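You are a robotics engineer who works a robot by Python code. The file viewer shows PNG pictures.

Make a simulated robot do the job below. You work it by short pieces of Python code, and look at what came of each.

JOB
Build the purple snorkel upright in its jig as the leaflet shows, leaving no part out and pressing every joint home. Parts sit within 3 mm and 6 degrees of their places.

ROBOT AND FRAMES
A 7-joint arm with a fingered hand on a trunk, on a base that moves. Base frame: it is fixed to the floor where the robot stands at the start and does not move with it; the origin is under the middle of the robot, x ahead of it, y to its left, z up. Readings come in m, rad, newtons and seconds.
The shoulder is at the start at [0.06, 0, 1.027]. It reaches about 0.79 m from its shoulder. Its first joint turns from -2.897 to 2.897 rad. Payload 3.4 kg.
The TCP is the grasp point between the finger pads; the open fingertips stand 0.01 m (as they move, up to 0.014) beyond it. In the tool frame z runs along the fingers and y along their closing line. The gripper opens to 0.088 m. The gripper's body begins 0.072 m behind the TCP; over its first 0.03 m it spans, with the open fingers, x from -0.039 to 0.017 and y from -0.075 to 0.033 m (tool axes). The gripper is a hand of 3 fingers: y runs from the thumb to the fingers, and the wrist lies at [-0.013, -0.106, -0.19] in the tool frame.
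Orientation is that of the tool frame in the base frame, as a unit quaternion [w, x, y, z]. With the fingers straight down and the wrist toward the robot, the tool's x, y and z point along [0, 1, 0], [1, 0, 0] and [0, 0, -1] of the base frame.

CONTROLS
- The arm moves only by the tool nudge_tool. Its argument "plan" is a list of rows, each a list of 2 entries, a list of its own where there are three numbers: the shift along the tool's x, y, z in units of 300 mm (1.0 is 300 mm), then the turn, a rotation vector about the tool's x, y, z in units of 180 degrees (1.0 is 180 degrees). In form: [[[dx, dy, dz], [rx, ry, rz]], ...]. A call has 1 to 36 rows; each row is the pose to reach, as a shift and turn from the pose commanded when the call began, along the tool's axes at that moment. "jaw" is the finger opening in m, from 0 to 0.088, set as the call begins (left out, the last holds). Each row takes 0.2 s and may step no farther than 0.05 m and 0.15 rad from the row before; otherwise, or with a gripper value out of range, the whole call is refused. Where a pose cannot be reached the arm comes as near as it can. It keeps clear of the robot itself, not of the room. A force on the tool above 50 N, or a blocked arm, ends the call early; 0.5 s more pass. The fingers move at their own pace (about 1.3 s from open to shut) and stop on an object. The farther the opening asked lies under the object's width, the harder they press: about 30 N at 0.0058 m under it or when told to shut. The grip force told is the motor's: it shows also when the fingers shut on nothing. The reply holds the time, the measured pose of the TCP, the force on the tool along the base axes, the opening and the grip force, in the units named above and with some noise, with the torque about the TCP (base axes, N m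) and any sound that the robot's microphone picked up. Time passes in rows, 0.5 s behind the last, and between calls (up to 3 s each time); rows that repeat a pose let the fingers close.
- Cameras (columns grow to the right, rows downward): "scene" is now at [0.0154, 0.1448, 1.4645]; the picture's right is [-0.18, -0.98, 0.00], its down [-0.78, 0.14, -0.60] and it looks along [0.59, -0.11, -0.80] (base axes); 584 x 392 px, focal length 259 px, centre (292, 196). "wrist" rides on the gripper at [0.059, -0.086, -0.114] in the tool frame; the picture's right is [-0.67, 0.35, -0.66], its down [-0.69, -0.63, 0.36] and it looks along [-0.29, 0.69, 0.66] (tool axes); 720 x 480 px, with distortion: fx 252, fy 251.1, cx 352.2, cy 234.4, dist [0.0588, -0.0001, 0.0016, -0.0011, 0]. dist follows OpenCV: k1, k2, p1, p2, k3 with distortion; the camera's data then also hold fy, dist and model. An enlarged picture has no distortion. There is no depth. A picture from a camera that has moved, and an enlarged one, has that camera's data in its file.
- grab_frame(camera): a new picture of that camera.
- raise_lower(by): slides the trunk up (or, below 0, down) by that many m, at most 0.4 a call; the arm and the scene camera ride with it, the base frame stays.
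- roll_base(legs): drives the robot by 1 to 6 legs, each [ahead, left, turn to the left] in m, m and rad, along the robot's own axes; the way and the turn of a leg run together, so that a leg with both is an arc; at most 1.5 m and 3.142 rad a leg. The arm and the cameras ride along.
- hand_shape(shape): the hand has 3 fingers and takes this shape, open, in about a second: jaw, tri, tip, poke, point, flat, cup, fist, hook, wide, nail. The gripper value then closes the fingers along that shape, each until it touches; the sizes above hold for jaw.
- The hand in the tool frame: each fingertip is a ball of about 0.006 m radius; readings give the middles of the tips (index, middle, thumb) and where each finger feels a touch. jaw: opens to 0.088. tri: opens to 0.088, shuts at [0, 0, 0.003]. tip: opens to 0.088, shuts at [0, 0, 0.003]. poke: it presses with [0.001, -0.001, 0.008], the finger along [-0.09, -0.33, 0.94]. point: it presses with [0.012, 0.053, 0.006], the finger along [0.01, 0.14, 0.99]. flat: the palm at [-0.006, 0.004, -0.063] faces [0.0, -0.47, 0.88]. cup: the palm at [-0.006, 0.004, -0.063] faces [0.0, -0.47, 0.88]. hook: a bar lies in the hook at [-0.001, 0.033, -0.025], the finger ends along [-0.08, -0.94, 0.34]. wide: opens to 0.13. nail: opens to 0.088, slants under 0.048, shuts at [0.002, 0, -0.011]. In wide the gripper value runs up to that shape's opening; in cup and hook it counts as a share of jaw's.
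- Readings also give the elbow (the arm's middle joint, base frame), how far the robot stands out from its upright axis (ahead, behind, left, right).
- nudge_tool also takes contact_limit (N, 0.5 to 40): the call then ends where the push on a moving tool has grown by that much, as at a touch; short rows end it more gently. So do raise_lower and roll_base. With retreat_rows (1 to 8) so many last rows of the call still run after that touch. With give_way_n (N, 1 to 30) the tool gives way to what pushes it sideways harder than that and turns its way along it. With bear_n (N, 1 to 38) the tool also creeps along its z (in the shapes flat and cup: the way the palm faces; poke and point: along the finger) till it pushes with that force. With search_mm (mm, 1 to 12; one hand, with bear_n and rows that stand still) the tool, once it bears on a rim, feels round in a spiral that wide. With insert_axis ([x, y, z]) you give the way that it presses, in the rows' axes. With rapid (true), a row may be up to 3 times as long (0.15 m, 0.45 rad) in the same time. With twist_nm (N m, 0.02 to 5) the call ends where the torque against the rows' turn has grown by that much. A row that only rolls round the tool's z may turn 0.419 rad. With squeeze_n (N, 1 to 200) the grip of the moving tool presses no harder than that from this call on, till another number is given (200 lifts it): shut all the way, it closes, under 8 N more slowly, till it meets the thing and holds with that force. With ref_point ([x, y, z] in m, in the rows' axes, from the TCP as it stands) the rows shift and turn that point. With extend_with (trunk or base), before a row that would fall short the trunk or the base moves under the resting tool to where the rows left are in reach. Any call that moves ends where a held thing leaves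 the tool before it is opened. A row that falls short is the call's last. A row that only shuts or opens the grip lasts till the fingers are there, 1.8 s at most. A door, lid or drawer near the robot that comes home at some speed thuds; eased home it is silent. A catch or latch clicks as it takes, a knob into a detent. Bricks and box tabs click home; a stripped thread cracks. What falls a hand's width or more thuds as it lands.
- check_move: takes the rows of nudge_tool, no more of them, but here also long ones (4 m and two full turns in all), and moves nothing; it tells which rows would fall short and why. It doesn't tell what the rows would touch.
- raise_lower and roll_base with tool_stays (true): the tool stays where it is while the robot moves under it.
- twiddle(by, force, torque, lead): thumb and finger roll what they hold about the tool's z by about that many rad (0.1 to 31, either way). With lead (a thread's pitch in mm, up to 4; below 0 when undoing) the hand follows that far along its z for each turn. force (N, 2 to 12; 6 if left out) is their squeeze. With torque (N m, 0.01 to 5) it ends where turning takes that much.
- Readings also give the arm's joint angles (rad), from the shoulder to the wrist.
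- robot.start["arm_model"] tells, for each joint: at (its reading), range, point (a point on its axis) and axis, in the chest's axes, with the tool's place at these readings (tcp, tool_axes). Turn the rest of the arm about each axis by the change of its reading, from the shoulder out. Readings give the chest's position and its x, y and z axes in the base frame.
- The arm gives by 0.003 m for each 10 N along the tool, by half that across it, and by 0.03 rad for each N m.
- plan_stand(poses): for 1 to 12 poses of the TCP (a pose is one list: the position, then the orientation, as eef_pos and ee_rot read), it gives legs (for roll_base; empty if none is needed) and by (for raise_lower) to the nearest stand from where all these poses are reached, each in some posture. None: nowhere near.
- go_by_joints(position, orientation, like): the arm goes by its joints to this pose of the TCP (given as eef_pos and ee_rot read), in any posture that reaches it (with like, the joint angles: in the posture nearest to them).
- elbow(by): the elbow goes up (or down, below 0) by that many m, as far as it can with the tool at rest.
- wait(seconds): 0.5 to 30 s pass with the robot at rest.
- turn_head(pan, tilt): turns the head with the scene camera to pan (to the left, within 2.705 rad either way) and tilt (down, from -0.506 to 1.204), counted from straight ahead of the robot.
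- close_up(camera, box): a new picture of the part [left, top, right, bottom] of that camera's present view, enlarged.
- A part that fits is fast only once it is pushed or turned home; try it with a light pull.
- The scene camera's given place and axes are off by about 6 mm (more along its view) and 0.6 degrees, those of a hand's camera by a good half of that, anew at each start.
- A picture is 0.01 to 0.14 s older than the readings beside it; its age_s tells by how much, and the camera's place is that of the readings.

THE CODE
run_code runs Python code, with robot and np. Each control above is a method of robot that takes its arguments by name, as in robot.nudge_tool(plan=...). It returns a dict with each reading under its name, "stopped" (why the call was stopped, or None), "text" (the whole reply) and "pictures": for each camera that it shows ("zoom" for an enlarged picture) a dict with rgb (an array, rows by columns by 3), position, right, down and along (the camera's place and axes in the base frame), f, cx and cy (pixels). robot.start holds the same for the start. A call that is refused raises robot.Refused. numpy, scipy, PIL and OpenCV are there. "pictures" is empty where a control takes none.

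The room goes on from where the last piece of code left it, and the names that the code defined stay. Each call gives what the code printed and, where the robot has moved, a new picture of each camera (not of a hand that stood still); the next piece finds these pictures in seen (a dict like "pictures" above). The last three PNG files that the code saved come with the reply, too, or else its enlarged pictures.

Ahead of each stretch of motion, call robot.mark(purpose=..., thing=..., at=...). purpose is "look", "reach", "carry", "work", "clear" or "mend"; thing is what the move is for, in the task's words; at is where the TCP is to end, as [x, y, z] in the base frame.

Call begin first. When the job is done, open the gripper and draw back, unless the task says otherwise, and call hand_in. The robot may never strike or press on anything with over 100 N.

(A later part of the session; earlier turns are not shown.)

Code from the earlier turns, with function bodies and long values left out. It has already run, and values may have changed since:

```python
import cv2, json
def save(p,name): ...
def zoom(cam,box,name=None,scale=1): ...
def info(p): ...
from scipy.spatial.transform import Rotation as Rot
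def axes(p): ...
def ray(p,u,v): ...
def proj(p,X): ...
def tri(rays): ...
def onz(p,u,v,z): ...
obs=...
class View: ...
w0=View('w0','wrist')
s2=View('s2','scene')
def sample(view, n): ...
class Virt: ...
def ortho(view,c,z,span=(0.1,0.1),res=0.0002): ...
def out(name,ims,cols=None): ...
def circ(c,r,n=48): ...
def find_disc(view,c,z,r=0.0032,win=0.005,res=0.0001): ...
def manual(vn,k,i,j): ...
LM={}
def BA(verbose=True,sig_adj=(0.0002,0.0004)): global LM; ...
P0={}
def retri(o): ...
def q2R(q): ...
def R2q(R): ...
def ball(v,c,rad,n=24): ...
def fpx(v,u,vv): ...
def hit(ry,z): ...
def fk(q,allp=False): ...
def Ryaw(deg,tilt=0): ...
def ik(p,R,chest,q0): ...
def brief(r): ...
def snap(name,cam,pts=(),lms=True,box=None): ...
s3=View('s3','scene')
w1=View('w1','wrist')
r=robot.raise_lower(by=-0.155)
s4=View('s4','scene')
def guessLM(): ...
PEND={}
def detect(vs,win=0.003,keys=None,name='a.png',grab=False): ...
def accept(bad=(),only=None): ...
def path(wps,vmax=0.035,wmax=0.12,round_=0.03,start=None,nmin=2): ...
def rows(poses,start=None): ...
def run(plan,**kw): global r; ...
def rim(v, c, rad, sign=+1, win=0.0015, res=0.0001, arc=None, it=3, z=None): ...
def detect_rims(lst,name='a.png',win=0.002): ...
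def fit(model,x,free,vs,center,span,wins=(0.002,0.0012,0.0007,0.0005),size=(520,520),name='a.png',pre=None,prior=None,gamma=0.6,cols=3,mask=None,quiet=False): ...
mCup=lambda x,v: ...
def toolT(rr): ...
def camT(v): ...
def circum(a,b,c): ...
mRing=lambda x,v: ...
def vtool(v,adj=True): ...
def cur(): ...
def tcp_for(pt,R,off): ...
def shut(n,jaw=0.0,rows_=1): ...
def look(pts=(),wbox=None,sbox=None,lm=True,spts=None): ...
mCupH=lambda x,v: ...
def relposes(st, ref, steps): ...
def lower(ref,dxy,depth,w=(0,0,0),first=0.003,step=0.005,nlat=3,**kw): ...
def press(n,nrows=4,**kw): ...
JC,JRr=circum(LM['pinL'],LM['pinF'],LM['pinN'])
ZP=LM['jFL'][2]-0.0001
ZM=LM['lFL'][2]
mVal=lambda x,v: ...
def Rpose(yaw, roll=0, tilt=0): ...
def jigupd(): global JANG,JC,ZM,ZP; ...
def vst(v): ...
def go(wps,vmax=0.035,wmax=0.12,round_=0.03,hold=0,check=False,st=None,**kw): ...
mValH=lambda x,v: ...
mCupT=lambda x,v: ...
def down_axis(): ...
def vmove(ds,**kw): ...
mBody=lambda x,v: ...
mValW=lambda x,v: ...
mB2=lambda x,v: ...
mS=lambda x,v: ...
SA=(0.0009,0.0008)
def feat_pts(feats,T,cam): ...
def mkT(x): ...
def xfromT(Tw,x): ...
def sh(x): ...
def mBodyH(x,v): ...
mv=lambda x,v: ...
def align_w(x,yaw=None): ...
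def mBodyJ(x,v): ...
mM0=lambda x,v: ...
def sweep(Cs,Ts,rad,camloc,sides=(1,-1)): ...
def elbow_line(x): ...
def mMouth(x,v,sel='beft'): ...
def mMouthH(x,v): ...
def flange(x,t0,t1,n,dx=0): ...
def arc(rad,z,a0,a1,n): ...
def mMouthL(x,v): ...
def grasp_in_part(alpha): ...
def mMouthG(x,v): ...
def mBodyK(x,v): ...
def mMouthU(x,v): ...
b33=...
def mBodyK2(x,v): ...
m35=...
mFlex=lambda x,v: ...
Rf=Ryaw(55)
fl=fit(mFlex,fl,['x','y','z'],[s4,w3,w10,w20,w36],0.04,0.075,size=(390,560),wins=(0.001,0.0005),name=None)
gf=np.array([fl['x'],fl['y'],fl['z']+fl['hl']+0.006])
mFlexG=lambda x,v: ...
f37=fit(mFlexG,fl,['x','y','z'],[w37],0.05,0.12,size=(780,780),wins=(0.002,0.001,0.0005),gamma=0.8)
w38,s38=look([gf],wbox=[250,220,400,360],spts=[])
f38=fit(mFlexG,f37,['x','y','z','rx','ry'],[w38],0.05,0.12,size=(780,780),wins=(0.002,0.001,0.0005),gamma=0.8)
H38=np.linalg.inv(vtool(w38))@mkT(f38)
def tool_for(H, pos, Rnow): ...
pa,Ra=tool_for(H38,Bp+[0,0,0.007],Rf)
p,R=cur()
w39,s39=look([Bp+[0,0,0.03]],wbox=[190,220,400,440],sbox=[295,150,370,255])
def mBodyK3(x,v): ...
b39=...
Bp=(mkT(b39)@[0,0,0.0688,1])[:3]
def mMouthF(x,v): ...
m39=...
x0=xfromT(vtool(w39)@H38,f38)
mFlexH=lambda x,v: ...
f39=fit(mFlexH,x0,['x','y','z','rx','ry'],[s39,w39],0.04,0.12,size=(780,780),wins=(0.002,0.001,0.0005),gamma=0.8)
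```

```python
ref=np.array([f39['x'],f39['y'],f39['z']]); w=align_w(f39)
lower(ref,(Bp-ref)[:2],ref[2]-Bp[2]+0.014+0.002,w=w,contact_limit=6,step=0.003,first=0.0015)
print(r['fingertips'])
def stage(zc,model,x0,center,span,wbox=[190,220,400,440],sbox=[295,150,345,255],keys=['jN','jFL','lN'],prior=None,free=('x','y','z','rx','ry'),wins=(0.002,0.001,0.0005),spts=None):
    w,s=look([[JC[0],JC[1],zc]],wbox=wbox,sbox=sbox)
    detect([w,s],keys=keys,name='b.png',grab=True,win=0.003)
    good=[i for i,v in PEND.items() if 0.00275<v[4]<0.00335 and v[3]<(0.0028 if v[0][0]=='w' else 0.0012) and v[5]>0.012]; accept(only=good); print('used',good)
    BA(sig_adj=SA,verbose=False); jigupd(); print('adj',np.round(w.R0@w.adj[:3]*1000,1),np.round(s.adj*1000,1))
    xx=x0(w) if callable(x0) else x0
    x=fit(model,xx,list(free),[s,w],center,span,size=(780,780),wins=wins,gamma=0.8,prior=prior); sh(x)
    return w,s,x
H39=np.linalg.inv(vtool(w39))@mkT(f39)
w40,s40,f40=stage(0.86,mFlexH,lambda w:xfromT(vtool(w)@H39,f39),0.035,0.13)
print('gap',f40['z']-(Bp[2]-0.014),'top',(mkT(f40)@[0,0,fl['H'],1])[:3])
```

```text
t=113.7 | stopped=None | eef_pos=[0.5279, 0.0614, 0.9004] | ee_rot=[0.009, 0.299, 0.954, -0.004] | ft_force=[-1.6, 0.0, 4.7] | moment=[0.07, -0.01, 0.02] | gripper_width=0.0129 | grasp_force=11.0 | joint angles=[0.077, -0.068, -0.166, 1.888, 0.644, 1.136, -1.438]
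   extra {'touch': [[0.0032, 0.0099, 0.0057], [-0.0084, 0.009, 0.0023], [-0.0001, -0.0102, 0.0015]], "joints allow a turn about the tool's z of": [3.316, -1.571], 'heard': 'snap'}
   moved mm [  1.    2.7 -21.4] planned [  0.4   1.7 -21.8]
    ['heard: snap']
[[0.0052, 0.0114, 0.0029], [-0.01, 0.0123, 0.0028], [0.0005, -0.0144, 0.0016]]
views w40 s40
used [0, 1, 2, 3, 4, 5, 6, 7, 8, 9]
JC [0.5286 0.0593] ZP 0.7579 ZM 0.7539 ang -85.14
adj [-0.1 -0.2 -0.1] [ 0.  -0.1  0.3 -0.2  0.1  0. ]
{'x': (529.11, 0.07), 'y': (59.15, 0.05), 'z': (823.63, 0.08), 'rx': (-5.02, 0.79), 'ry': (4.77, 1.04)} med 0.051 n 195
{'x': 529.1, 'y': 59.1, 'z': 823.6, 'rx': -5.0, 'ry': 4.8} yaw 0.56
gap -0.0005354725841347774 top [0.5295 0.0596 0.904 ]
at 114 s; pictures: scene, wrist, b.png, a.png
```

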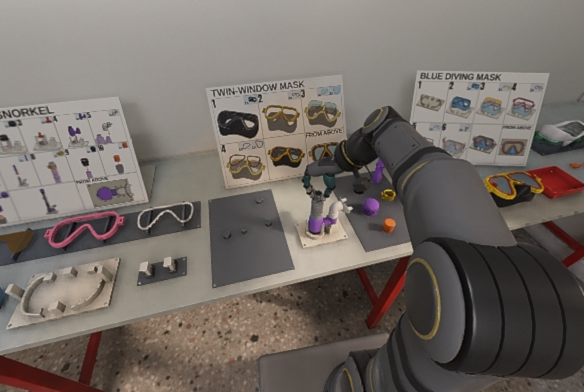

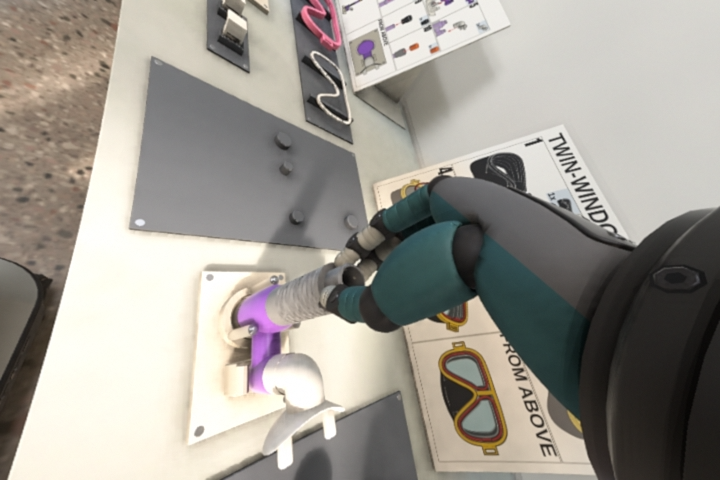

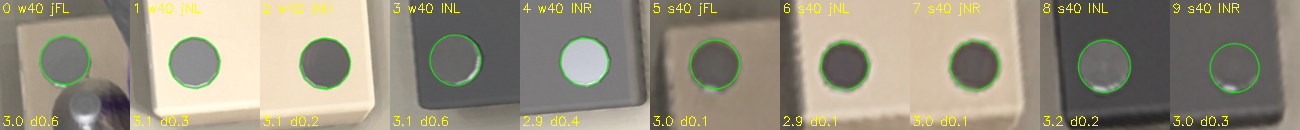

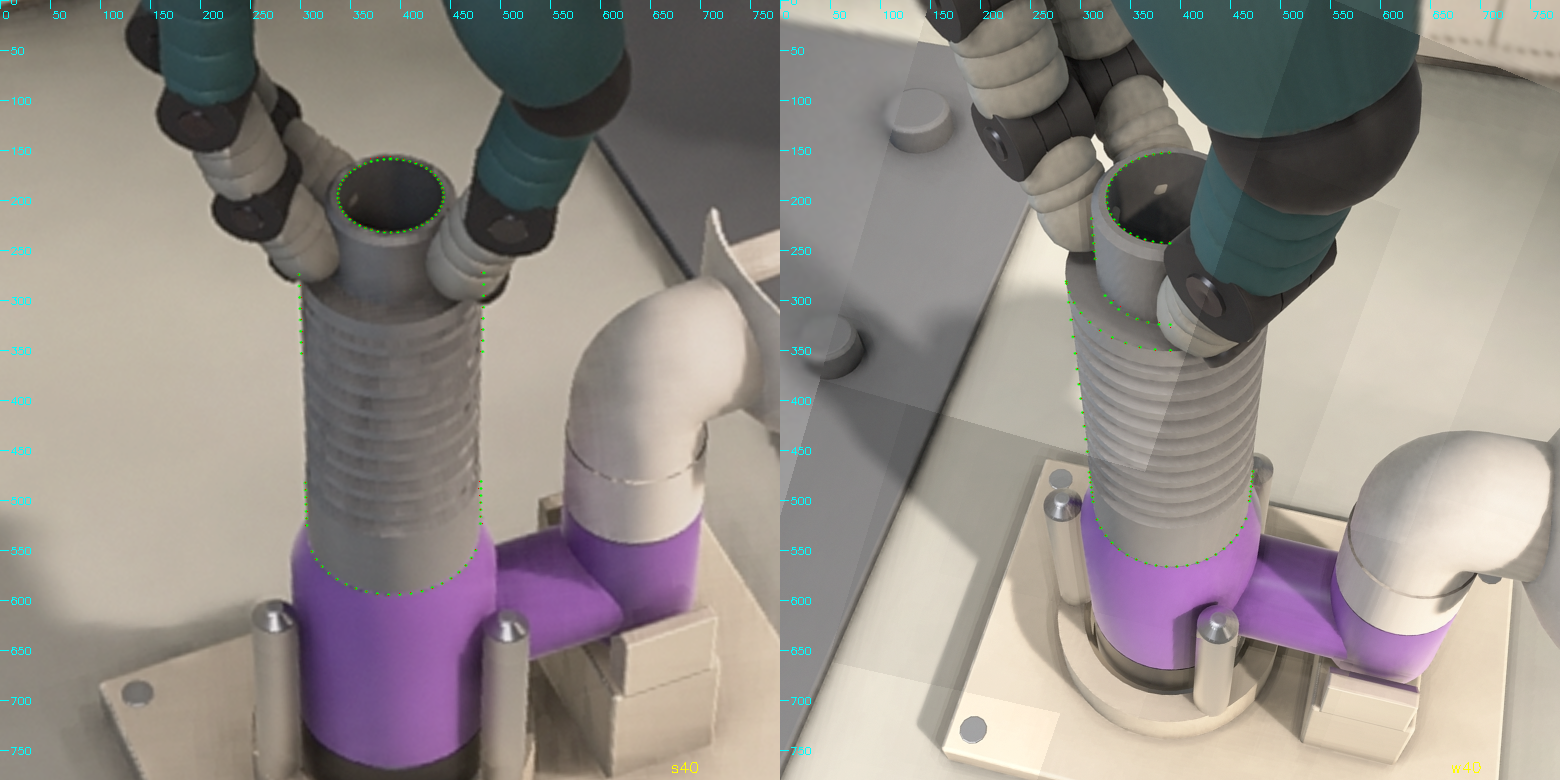

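```python
for k,o in obs.items(): P0[k]=retri(o)[0]
mTube=lambda x,v:[('circ',x['ri'],x['H'],-180,180),('limb',x['R'],0.075,x['H']-0.004,16),('limb',x['R'],0.028,0.055,6),('limb',x['Rb'],0.003,0.015,5),('circ',x['Rb']-0.0003,0.0003,-70,70),('circ',x['Rc'],x['hc'],-80,80),('circ',x['Rc'],x['hc']-x['tc'],-70,70)]
tu=fit(mTube,dict(x=P0['tubetop'][0],y=P0['tubetop'][1],z=ZM,ri=0.0103,H=P0['tubetop'][2]-ZM,R=0.0125,Rb=0.014,Rc=0.0145,hc=0.0655,tc=0.003),['x','y','z','H','R','Rb','Rc','hc','tc','ri'],[s2,s3,s4,w0],0.075,0.07,size=(390,900),wins=(0.002,0.001,0.0006),cols=4,gamma=0.8)
mRg=lambda x,v:[('circ',x['R'],x['H']-0.0003,-180,180),('circ',x['R'],0.0003,-40,70),('limb',x['R'],0.002,x['H']-0.002,5,(1,)),('circ',x['ri'],0.001,150,210)]
rg=fit(mRg,dict(x=P0['ringtop'][0],y=P0['ringtop'][1],z=ZM,R=0.0163,H=0.018,ri=0.013),['x','y','z','R','H','ri'],[s2,s3,w0,w1],0.009,0.06,size=(390,390),wins=(0.002,0.001,0.0006),cols=4,gamma=0.8,name='b.png')
tg={'tube':((0.704,-0.186,0.895),Ryaw(30)),'tubeins':((0.5286,0.0593,1.06),Ryaw(55)),'ring':((0.62,-0.19,0.768),Rpose(5,-35)),'ringtop':((0.5286,0.0593,1.065),Rpose(5,-35)),'ringdn':((0.5286,0.0593,0.965),Rpose(5,-35)),'top':((0.662,-0.112,0.787),Ryaw(40)),'float':((0.505,-0.136,0.78),Ryaw(30)),'cap':((0.575,-0.11,0.775),Ryaw(40)),'capins':((0.5286,0.0593,1.125),Ryaw(50))}
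for zc in (0.871,0.96):
    print(zc)
    for k,(p,R) in tg.items():
        q,e=ik(np.array(p),R,np.array([0.0995,0.051,zc]),np.array(r['joint angles'])); print('  ',k,np.round(q,2),round(e,3),'elbow',np.round(fk(q,True)[1][3]+[0.0995,0.051,zc],2))
```

```text
{'x': (705.82, 0.08), 'y': (-191.64, 0.04), 'z': (753.35, 0.1), 'H': (150.65, 0.07), 'R': (12.24, 0.02), 'Rb': (14.11, 0.04), 'Rc': (14.8, 0.07), 'hc': (64.68, 0.11), 'tc': (0.01, 0.06), 'ri': (10.18, 0.02)} med 0.035 n 667
{'x': (624.27, 0.14), 'y': (-196.95, 0.08), 'z': (753.77, 0.19), 'R': (16.67, 0.02), 'H': (16.46, 0.09), 'ri': (12.93, 0.09)} med 0.054 n 315
0.871
   tube [ 0.52  1.08 -0.42  0.24  0.97  1.52 -1.08] 0.888 elbow [ 0.36 -0.08  0.97]
   tubeins [ 0.09  0.02 -0.18  1.27  0.61  1.6  -1.13] 0.0 elbow [0.2  0.04 1.13]
   ring [ 0.69  0.88 -0.17  1.12  1.04  1.32 -1.05] 0.0 elbow [ 0.33 -0.1   1.01]
   ringtop [ 0.18 -0.15 -0.2   1.57  0.74  1.34 -0.29] 0.0 elbow [0.15 0.04 1.13]
   ringdn [ 0.19 -0.19 -0.2   1.93  0.82  1.11 -0.54] 0.0 elbow [0.14 0.05 1.13]
   top [ 0.4   0.68 -0.18  1.26  0.82  1.11 -1.56] 0.0 elbow [ 0.33 -0.03  1.05]
   float [ 0.42  0.22 -0.37  1.98  0.88  0.98 -1.83] 0.0 elbow [0.23 0.   1.12]
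   cap [ 0.4   0.41 -0.25  1.72  0.87  1.04 -1.79] 0.0 elbow [ 0.28 -0.01  1.1 ]
   capins [ 0.1   0.15 -0.19  0.87  0.63  1.78 -0.92] 0.0 elbow [0.23 0.04 1.12]
0.96
   tube [ 0.52  0.99 -0.18  0.67  0.76  1.26 -1.27] 0.0 elbow [ 0.36 -0.07  1.08]
   tubeins [ 0.08 -0.06 -0.17  1.66  0.61  1.34 -1.29] 0.0 elbow [0.18 0.04 1.22]
   ring [ 0.72  1.05 -0.13  1.12  1.07  1.21 -1.19] 0.0 elbow [ 0.34 -0.11  1.06]
   ringtop [ 0.19 -0.19 -0.19  1.9   0.81  1.14 -0.51] 0.0 elbow [0.14 0.05 1.22]
   ringdn [ 0.17 -0.11 -0.23  2.15  0.97  0.94 -0.82] 0.0 elbow [0.16 0.04 1.22]
   top [ 0.43  0.81 -0.12  1.34  0.89  0.95 -1.72] 0.0 elbow [ 0.35 -0.04  1.12]
   float [ 0.52  0.42 -0.28  2.04  1.1   0.85 -2.11] 0.0 elbow [ 0.27 -0.02  1.18]
   cap [ 0.47  0.59 -0.17  1.77  1.    0.89 -2.  ] 0.0 elbow [ 0.31 -0.03  1.16]
   capins [ 0.08 -0.05 -0.16  1.43  0.57  1.46 -1.09] 0.0 elbow [0.18 0.04 1.22]
at 114 s; pictures: a.png, b.png
```

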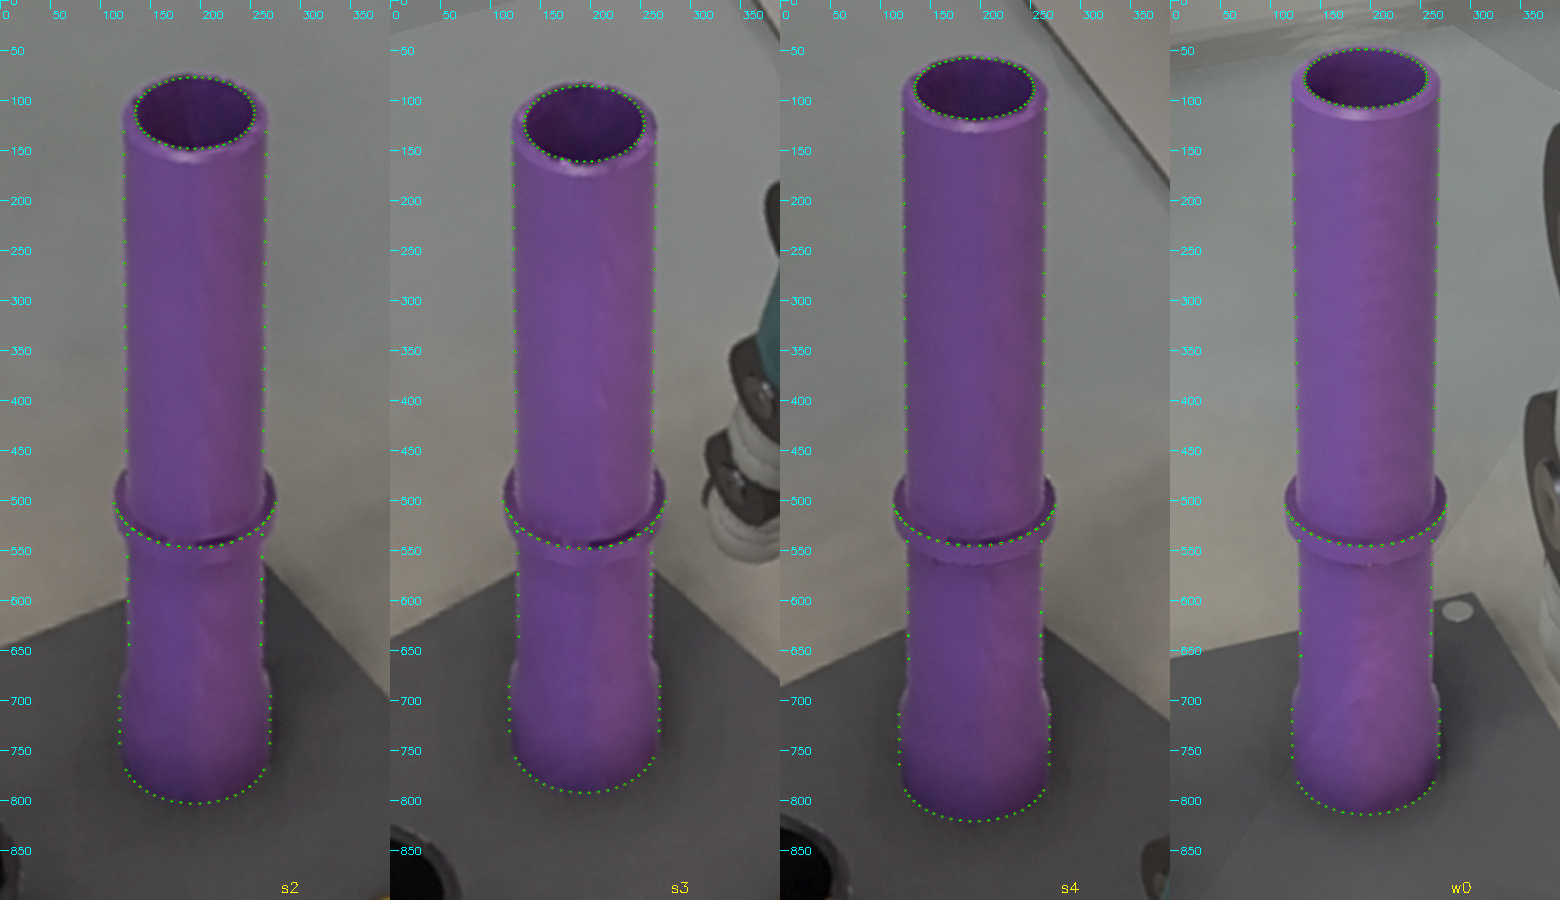

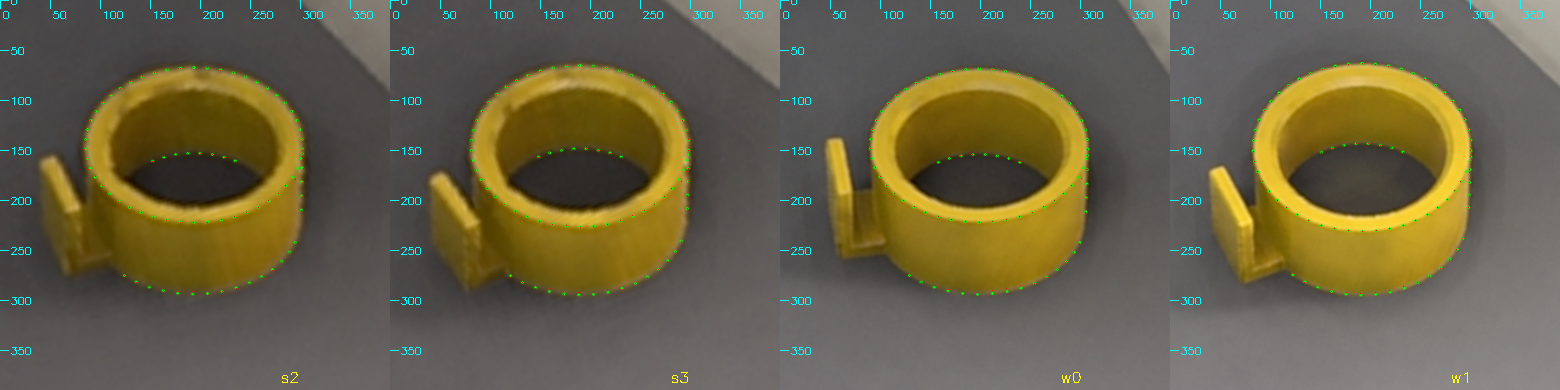

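```python
robot.mark(purpose="clear",thing="grey flex tube (step 6)",at=(cur()[0]+[0,0,0.092]).tolist())
vmove([0.002,0.004,0.006],jaw=0.036); print(r.get('touch'))
if not any(t is not None for t in (r.get('touch') or [])):
    r=robot.raise_lower(by=0.085); brief(r)
    Rt=Ryaw(10); gt=np.array([tu['x'],tu['y'],tu['z']+tu['H']-0.012]); offt=[-0.0010,-0.0005,0.003]; pt=tcp_for(gt,Rt,offt); print(pt)
    w41,s41=look([[JC[0],JC[1],0.9]],wbox=[190,220,400,440],sbox=[290,170,420,290])
    detect([w41,s41],keys=['j','pinL','lN','rFL'],name='b.png',grab=True,win=0.003)
    go([(pt+[0,0,0.05],Rt),(pt,Rt),(pt+[0,0,0.05],Rt)],check=True)
```

```text
t=114.9 | stopped=None | eef_pos=[0.5283, 0.0615, 0.904] | ee_rot=[0.009, 0.299, 0.954, -0.007] | ft_force=[-0.3, 0.5, 0.4] | moment=[0.01, -0.03, 0.01] | gripper_width=0.0317 | grasp_force=0.1 | joint angles=[0.077, -0.07, -0.164, 1.876, 0.637, 1.145, -1.426]
   extra {"joints allow a turn about the tool's z of": [3.142, -1.571]}
   moved mm [0.9 0.9 3.3] tips [[0.0045, 0.0246, 0.004], [-0.0094, 0.0229, 0.0027], [0.0004, -0.0242, 0.0019]]
None
t=116.4 | stopped=None | eef_pos=[0.5271, 0.0613, 0.9884] | ee_rot=[0.008, 0.299, 0.954, -0.006] | ft_force=[-0.7, 0.3, -0.5] | moment=[-0.01, 0.0, -0.02] | gripper_width=0.0342 | grasp_force=0.1 | joint angles=[0.04, -0.07, -0.201, 1.878, 0.635, 1.143, -1.428]
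[ 0.7061 -0.1906  0.895 ]
views w41 s41
16 every row is in reach
fingertips at the last pose, as now bent (base frame): [[0.729, -0.18, 0.944], [0.73, -0.195, 0.945], [0.681, -0.194, 0.945]]
at 116 s; pictures: scene, wrist, b.png
```

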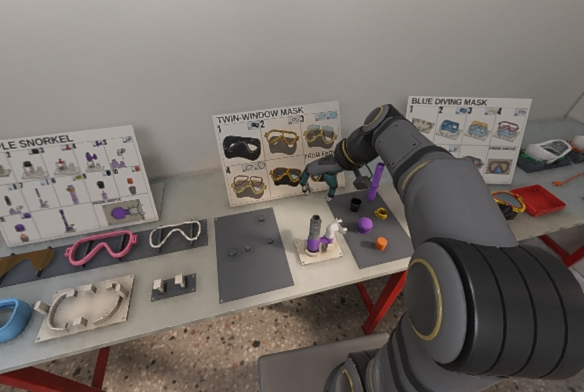

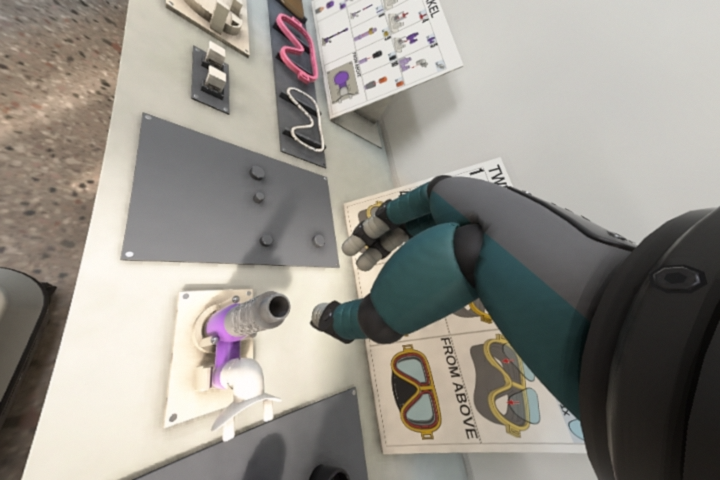

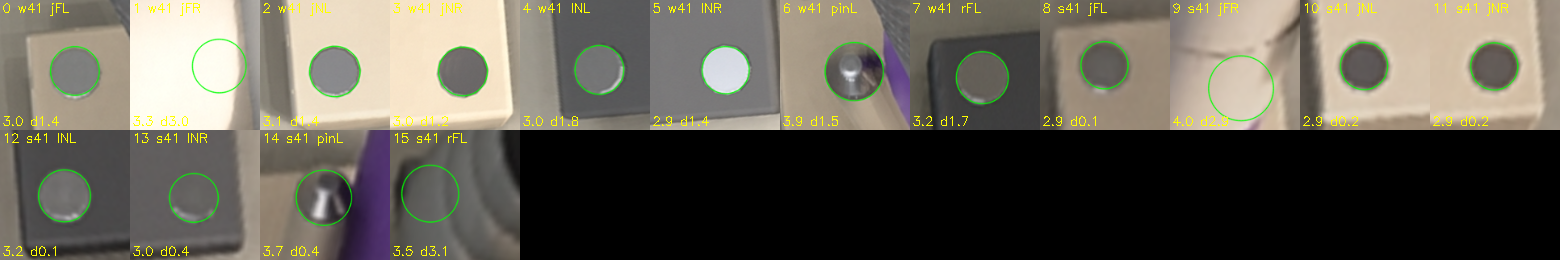

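```python
accept(bad=[1,9,13,15]); BA(sig_adj=SA,verbose=False); jigupd()
mFlexF=lambda x,v:[('circ',x['ri'],x['H'],-180,180),('limb',x['rs'],x['H']-0.011,x['H']-0.003,5),('circ',x['R'],0.0004,-60,60),('limb',x['Rt'],0.02,x['hl']-0.003,12)]
f41=fit(mFlexF,f40,['x','y','z','rx','ry'],[s41,w41],0.04,0.12,size=(520,520),wins=(0.0012,0.0007,0.0005),gamma=0.8,name='c.png'); sh(f41)
Fp=(mkT(f41)@[0,0,fl['H'],1])[:3]; print('flex top',Fp)
robot.mark(purpose="reach",thing="purple tube (step 7)",at=pt.tolist())
go([(pt+[0,0,0.06],Rt),(pt+[0,0,0.032],Rt)],vmax=0.03,round_=0.02,jaw=0.04)
print(r['fingertips'])
w42,s42=look([gt],wbox=[130,150,420,400],spts=[gt])
detect([w42],keys=['r','q','p'],name='b.png',grab=True,win=0.003)
out('a.png',[Virt(v,gt-[0,0,0.03],0.16,(780,780)).show(gamma=0.8,grid=50) for v in (s42,w42)])
```

```text
JC [0.5286 0.0592] ZP 0.7579 ZM 0.7539 ang -85.14
{'x': (528.87, 0.08), 'y': (58.92, 0.07), 'z': (823.76, 0.11), 'rx': (0.23, 1.02), 'ry': (0.92, 0.98)} med 0.081 n 202
{'x': 528.9, 'y': 58.9, 'z': 823.8, 'rx': 0.2, 'ry': 0.9} yaw 0.56
flex top [0.5289 0.0589 0.9041]
t=120.2 | stopped=None | eef_pos=[0.7058, -0.1888, 0.9308] | ee_rot=[0.002, 0.643, 0.766, 0.0] | ft_force=[-0.1, -0.2, 0.3] | moment=[0.02, 0.0, 0.02] | gripper_width=0.0383 | grasp_force=0.0 | joint angles=[0.365, 0.799, -0.372, 0.904, 0.798, 1.068, -0.997]
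   extra {"joints allow a turn about the tool's z of": [1.745, -0.349]}
   now [ 0.706  -0.1894  0.9288] err mm [-0.2  1.2  1.8] mrad [ 0.1 -2.5  0.5]
[[0.0047, 0.0255, 0.0035], [-0.0087, 0.0262, 0.0028], [0.0001, -0.026, 0.0027]]
views w42 s42
at 120 s; pictures: scene, wrist, c.png, b.png, a.png
```

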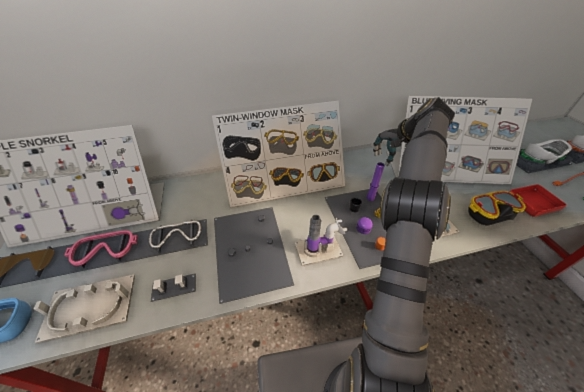

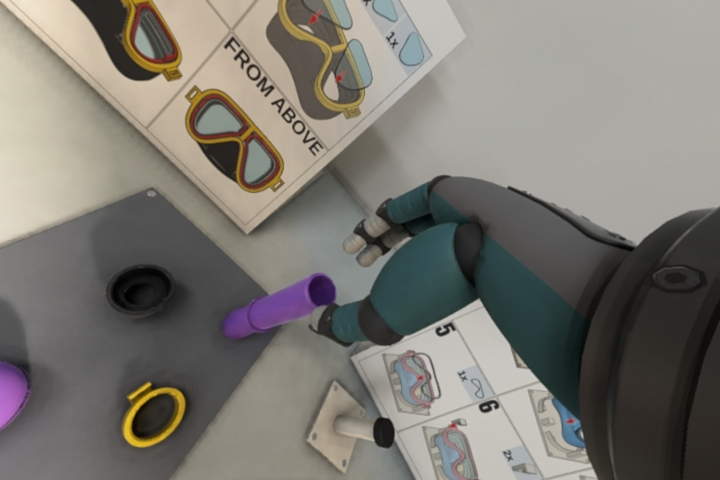

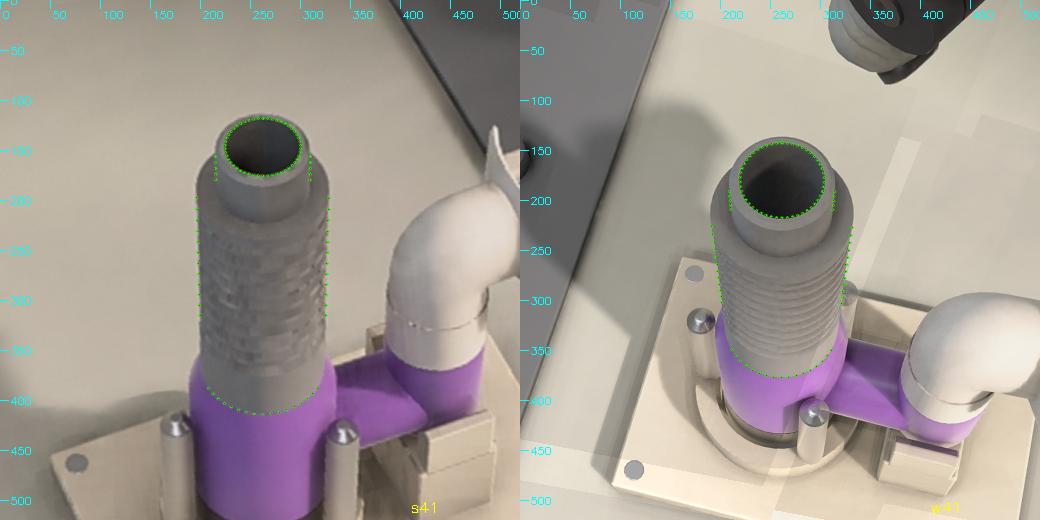

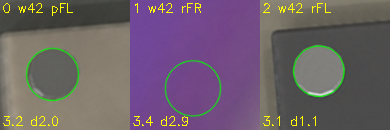

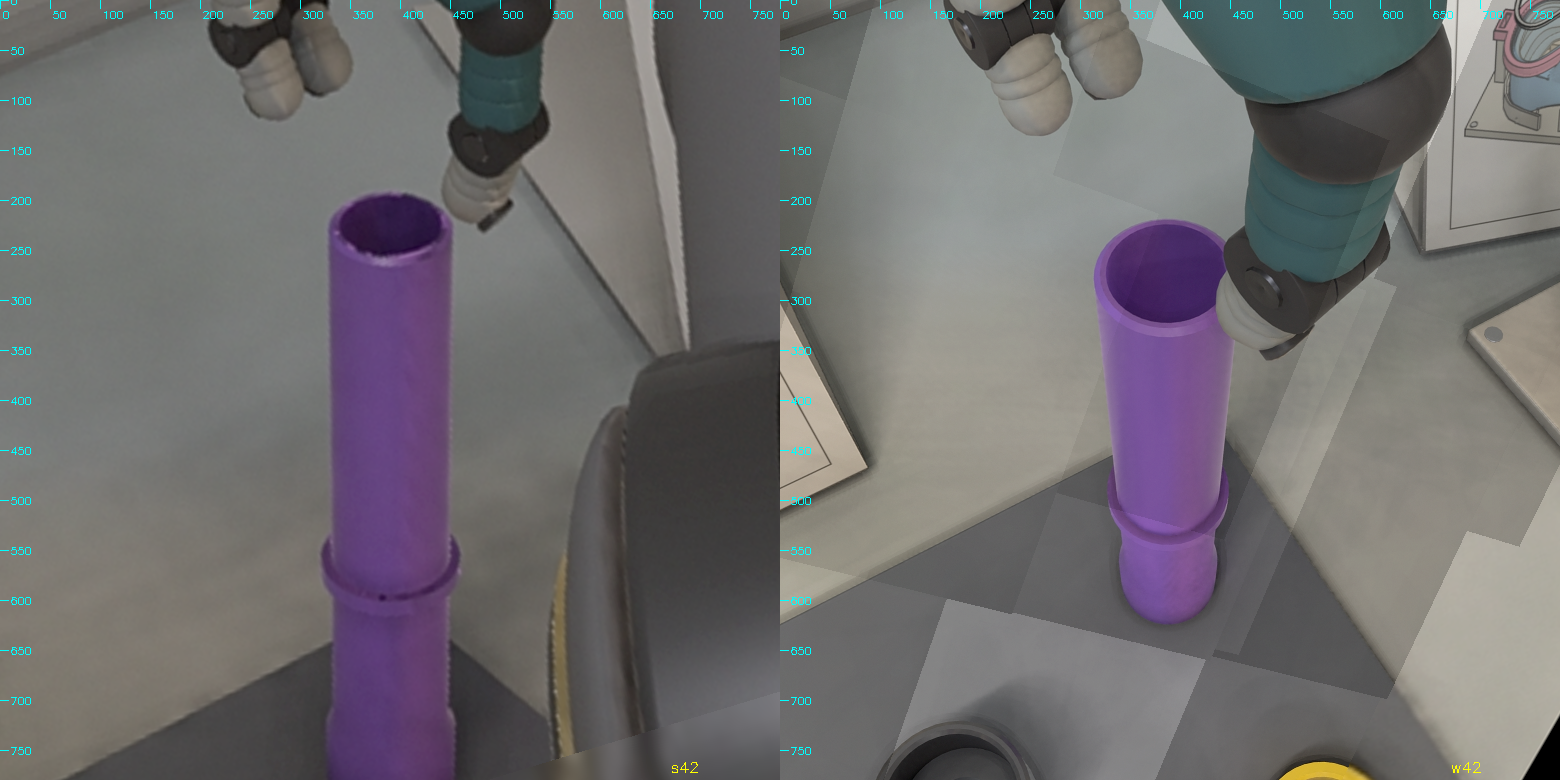

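```python
accept(only=[0,2]); w42.cover([0,250,200,460])
Tp=np.array([tu['x'],tu['y'],tu['z']+tu['H']])
detect_rims([('Ttop',Tp,0.0102,1,[s2,s3,s4,w0,s42,w42])],name='b.png'); accept()
BA(sig_adj=SA,verbose=False); jigupd(); print(w42.R0@w42.adj[:3]*1000,LM['Ttop'])
mTube=lambda x,v:[('circ',x['ri'],x['H'],-180,180),('limb',x['R'],0.075,x['H']-0.004,16),('limb',x['Rb'],0.003,0.015,5),('circ',x['Rb']-0.0003,0.0003,-70,70),('circ',x['Rc'],x['hc'],-80,80)]
tu=fit(mTube,tu,['x','y','z','H','R','Rb','ri','Rc','hc'],[s3,s4,w0,w42],0.075,0.07,size=(390,900),wins=(0.001,0.0006),name=None)
gt=np.array([tu['x'],tu['y'],tu['z']+tu['H']-0.012]); pt=tcp_for(gt,Rt,[-0.0010,-0.0008,0.003]); print(pt)
go([(pt+[0,0,0.02],Rt),(pt,Rt)],vmax=0.008,round_=0.005,st=vst(w42),jaw=0.036,contact_limit=5)
print(r['fingertips'],r.get('touch'))
w43,s43=look([gt],wbox=[200,230,400,380],spts=[])
mTubeG=lambda x,v:([('circ',x['ri'],x['H'],-180,0),('limb',x['R'],0.075,x['H']-0.02,14),('limb',x['Rb'],0.003,0.015,4),('circ',x['Rb']-0.0003,0.0003,-70,70),('circ',x['Rc'],x['hc'],-80,80)] if v.cam=='wrist' else [('circ',x['ri'],x['H'],-180,180),('limb',x['R'],0.075,x['H']-0.02,14),('limb',x['Rb'],0.003,0.015,5),('limb',x['R'],0.028,0.055,6),('circ',x['Rb']-0.0003,0.0003,-70,70),('circ',x['Rc'],x['hc'],-80,80)])
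t43=fit(mTubeG,tu,['x','y','z'],[w43],0.1,0.15,size=(780,780),wins=(0.002,0.001,0.0005),gamma=0.8)
print('grip point in tool',(np.linalg.inv(vtool(w43))@mkT(t43)@[0,0,tu['H']-0.012,1])[:3])
```

```text
JC [0.5286 0.0593] ZP 0.758 ZM 0.7541 ang -85.15
[ 0.5085 -0.7138  0.6326] [ 0.7055 -0.1914  0.9042]
{'x': (705.48, 0.06), 'y': (-191.29, 0.03), 'z': (753.7, 0.09), 'H': (150.51, 0.08), 'R': (12.25, 0.02), 'Rb': (14.09, 0.04), 'ri': (10.23, 0.02), 'Rc': (14.77, 0.07), 'hc': (64.62, 0.12)} med 0.054 n 537
[ 0.7061 -0.1902  0.8952]
t=122.9 | stopped=None | eef_pos=[0.7055, -0.1909, 0.8969] | ee_rot=[0.002, 0.642, 0.766, 0.0] | ft_force=[0.2, -0.6, 0.7] | moment=[0.0, -0.03, -0.02] | gripper_width=0.0353 | grasp_force=0.1 | joint angles=[0.367, 0.803, -0.344, 1.002, 0.819, 0.981, -1.065]
   extra {"joints allow a turn about the tool's z of": [1.745, -0.349]}
   now [ 0.706  -0.191   0.8965] err mm [-0.1 -0.8  1.3] mrad [-0.1 -3.   0.7]
[[0.0046, 0.0241, 0.0039], [-0.0093, 0.0245, 0.003], [0.0005, -0.025, 0.0024]] None
views w43 s43
{'x': (706.08, 0.1), 'y': (-191.73, 0.05), 'z': (754.31, 0.14)} med 0.065 n 100
grip point in tool [-0.0007 -0.0001  0.0037]
at 123 s; pictures: scene, wrist, b.png, a.png
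```

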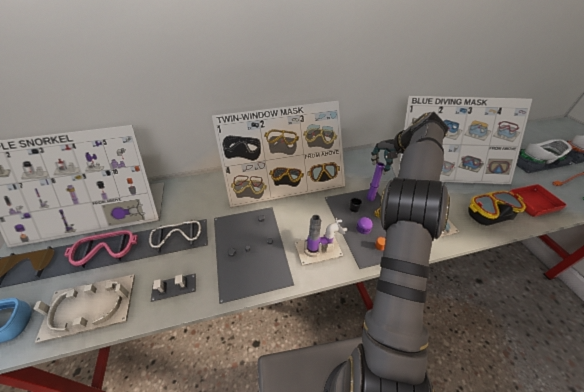

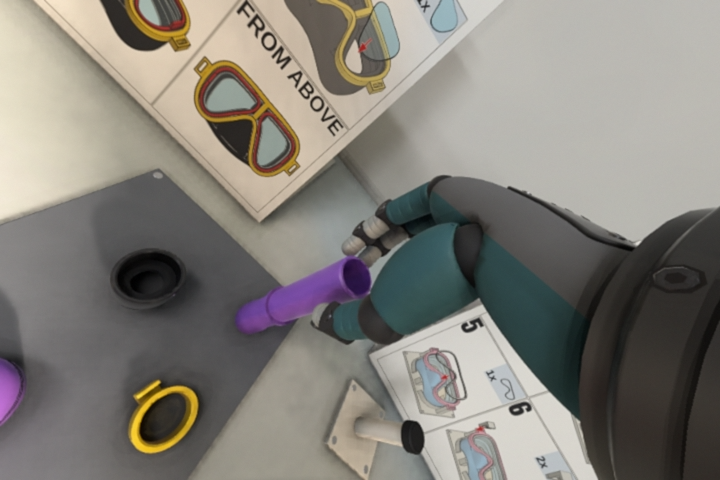

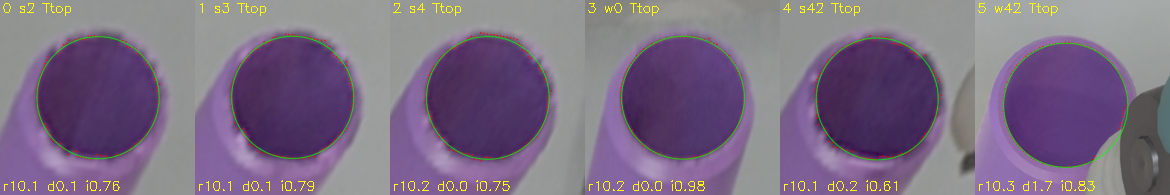

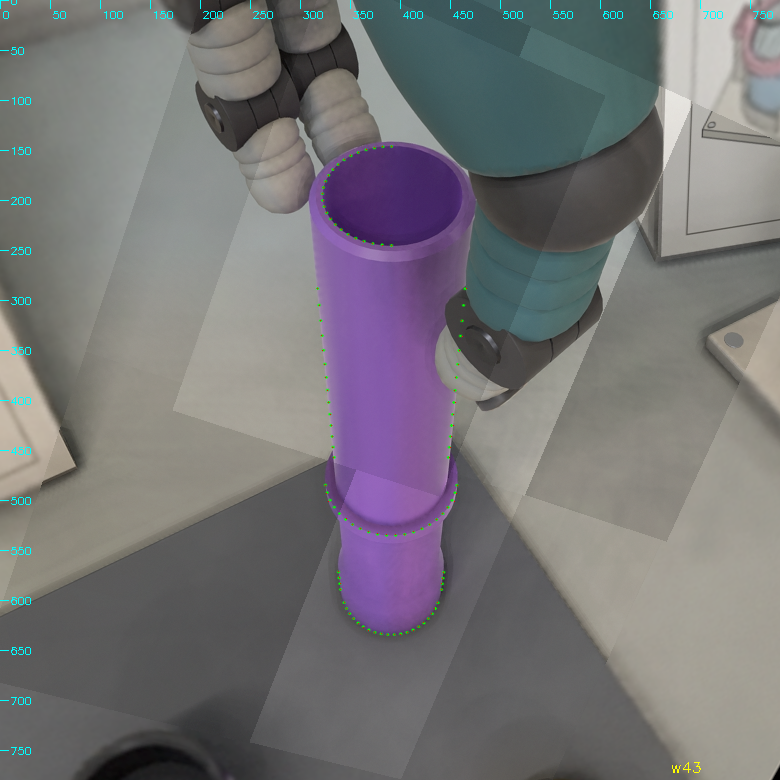

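```python
pts=[[0.6243,-0.197,0.762],[0.663,-0.117,0.775],[0.577,-0.114,0.775],[0.507,-0.139,0.77]]
w44,s44=look(pts)
for X in pts:
    for v in (w44,s44):
        try: print(v.name, np.round(v.n2full(v.norm(np.array(X)))[0]))
        except Exception as e: print(e)
out('a.png',[np.asarray(w44.full['rgb']).astype(np.uint8)])
out('b.png',[cv2.resize(np.asarray(s44.full['rgb']).astype(np.uint8),None,fx=2,fy=2)])
```

```text
views w44 s44
w44 [164. 417.]
s44 [382. 213.]
w44 [143. 284.]
s44 [356. 205.]
w44 [-107.  419.]
s44 [364. 225.]
w44 [-745.  930.]
s44 [380. 244.]
at 123 s; pictures: a.png, b.png
```

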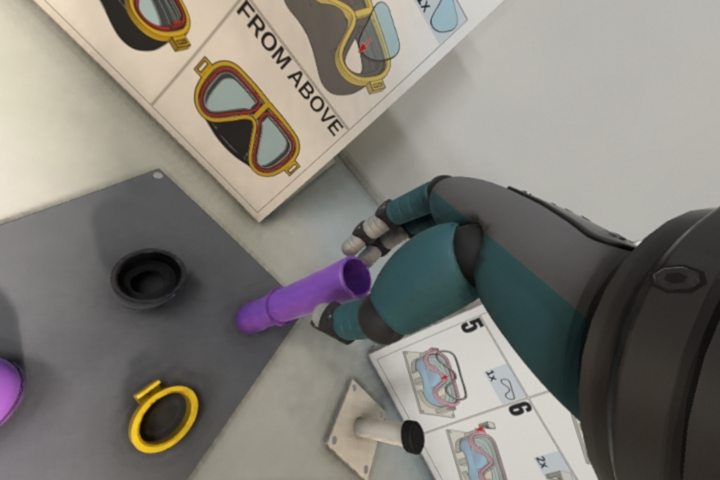

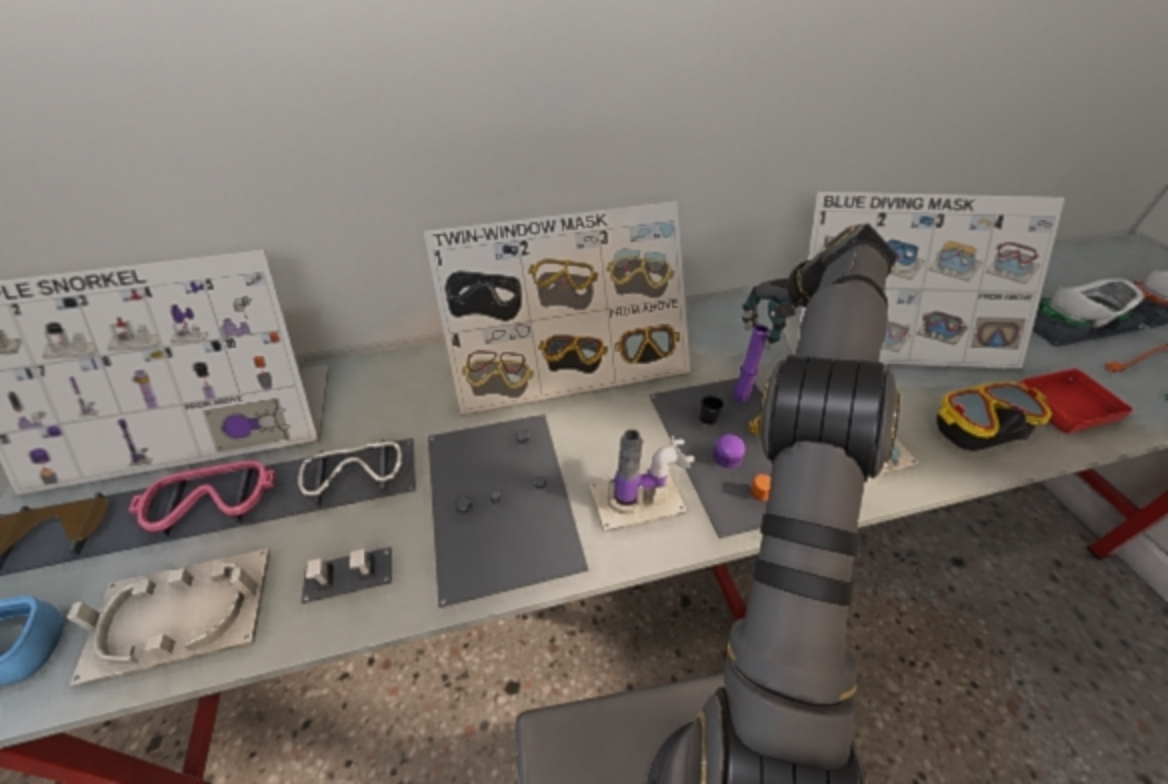

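```python
w44.cover([100,235,215,470]); w44.cover([0,340,40,440]); w44.at(LM['rFL']); s44.cover([340,190,395,258]); s44.cover([290,205,350,270])
robot.mark(purpose='reach',thing='purple tube',at=[0.706,-0.191,0.8965])
shut(11,rows_=3)
print(r['text'])
w45,s45=look([[0.7055,-0.1913,0.83]],wbox=[220,240,400,350],sbox=[360,155,392,210])
t45=fit(mTubeG,t43,['x','y','z','rx','ry'],[s45,w45],0.075,0.2,size=(700,700),wins=(0.002,0.001,0.0005),gamma=0.8); sh(t45); sh(t43)
```

```text
t=124.6 | stopped=None | eef_pos=[0.7055, -0.1909, 0.8966] | ee_rot=[0.002, 0.642, 0.766, 0.0] | ft_force=[-0.7, 0.5, 0.9] | moment=[0.02, -0.01, 0.02] | gripper_width=0.0174 | grasp_force=11.3 | joint angles=[0.367, 0.803, -0.344, 1.004, 0.819, 0.981, -1.065]
   extra {'mean force': [-0.29, -0.12, 0.37], 'touch': [[0.0029, 0.0104, 0.0045], [-0.0083, 0.0105, 0.0025], [-0.0008, -0.013, 0.0021]], "joints allow a turn about the tool's z of": [1.745, -0.349]}
   tips [[0.0051, 0.0131, 0.0033], [-0.0088, 0.0158, 0.0027], [0.0003, -0.0161, 0.0027]]
t: 124.6
eef_pos: [0.7055, -0.1909, 0.8966]
ee_rot: [0.002, 0.642, 0.766, 0.0]
ft_force: [-0.7, 0.5, 0.9]
mean force: [-0.29, -0.12, 0.37]
moment: [0.02, -0.01, 0.02]
gripper_width: 0.0174
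grasp_force: 11.3
shape: jaw
fingertips: [[0.0051, 0.0131, 0.0033], [-0.0088, 0.0158, 0.0027], [0.0003, -0.0161, 0.0027]]
touch: [[0.0029, 0.0104, 0.0045], [-0.0083, 0.0105, 0.0025], [-0.0008, -0.013, 0.0021]]
joint angles: [0.367, 0.803, -0.344, 1.004, 0.819, 0.981, -1.065]
elbow: [0.3513, -0.0366, 1.1159]
joints allow a turn about the tool's z of: [1.745, -0.349]
trunk travel left (down, up): [-0.43, 0.16]
robot x, y, heading: [0.1004, 0.0483, 0.002]
stands out: [0.655, 0.258, 0.278, 0.323]
chest position: [0.1012, 0.0492, 0.958]
chest axes: [[1.0, 0.0, 0.0], [0.0, 1.0, -0.0001], [0.0, 0.0001, 1.0]]
head pan, tilt: [-0.15, 0.799]
views w45 s45
{'x': (705.82, 0.08), 'y': (-192.09, 0.06), 'z': (752.52, 0.1), 'rx': (14.2, 0.54), 'ry': (3.14, 0.82)} med 0.105 n 241
{'x': 705.8, 'y': -192.1, 'z': 752.5, 'rx': 14.2, 'ry': 3.1} yaw 0.0
{'x': 706.1, 'y': -191.7, 'z': 754.3, 'rx': 0.0, 'ry': 0.0} yaw 0.0
at 125 s; pictures: scene, wrist, a.png
```

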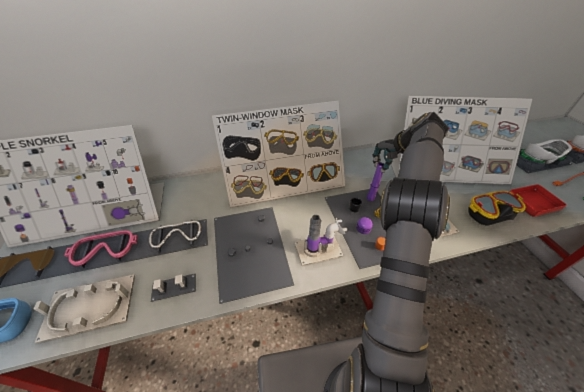

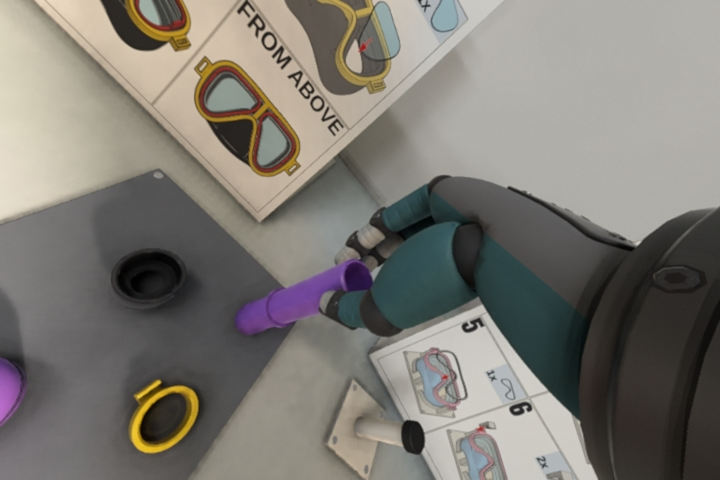

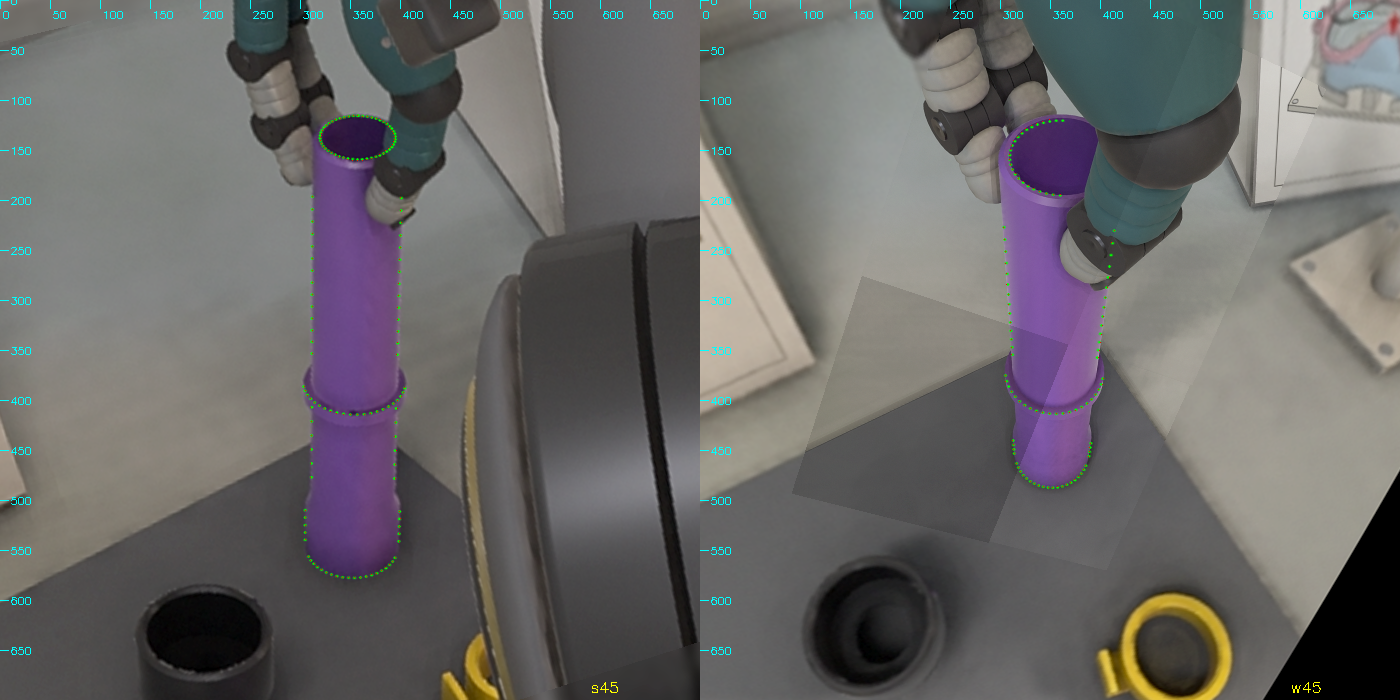

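```python
Ht=np.linalg.inv(vtool(w45))@mkT(t45); print(np.round(Ht,4))
st=cur(); print(st[0])
R55=Ryaw(55)
pt,Rt2=tool_for(Ht,[Fp[0],Fp[1],Fp[2]+0.009],R55); print(pt,Fp)
wps=[(st[0]+[0,0,0.04],st[1]),([0.665,-0.175,0.985],Ryaw(15)),([0.57,-0.06,1.065],Ryaw(40)),(pt+[0,-0.01,0.008],Rt2),(pt,Rt2)]
go(wps,vmax=0.03,round_=0.015,check=True)
ps=path(wps,0.03,0.12,0.015,start=st)
for p,R in ps: print(np.round(p+R@Ht[:3,3],4))
```

```text
[[-0.1743  0.9846 -0.0147 -0.0011]
 [ 0.9847  0.1744  0.003  -0.0007]
 [ 0.0055 -0.014  -0.9999  0.1436]
 [ 0.      0.      0.      1.    ]]
[ 0.706  -0.191   0.8961]
[0.5265 0.0609 1.0567] [0.5289 0.0589 0.9041]
18 every row is in reach
fingertips at the last pose, as now bent (base frame): [[0.53, 0.076, 1.053], [0.543, 0.07, 1.054], [0.517, 0.049, 1.055]]
[ 0.7058 -0.1921  0.7571]
[ 0.7058 -0.1921  0.7695]
[ 0.704  -0.1914  0.789 ]
[ 0.6907 -0.1862  0.8105]
[ 0.6731 -0.1794  0.8313]
[ 0.6566 -0.1664  0.8482]
[ 0.641  -0.1474  0.8614]
[ 0.6253 -0.1284  0.8747]
[ 0.6097 -0.1094  0.8879]
[ 0.5941 -0.0904  0.9011]
[ 0.5785 -0.0714  0.9143]
[ 0.5657 -0.0492  0.9213]
[ 0.5559 -0.0234  0.9213]
[0.5463 0.0025 0.9212]
[0.537  0.0273 0.9212]
[0.5311 0.0453 0.9195]
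[0.5289 0.0556 0.9158]
[0.5289 0.0589 0.9131]
at 125 s; pictures: scene, wrist
```

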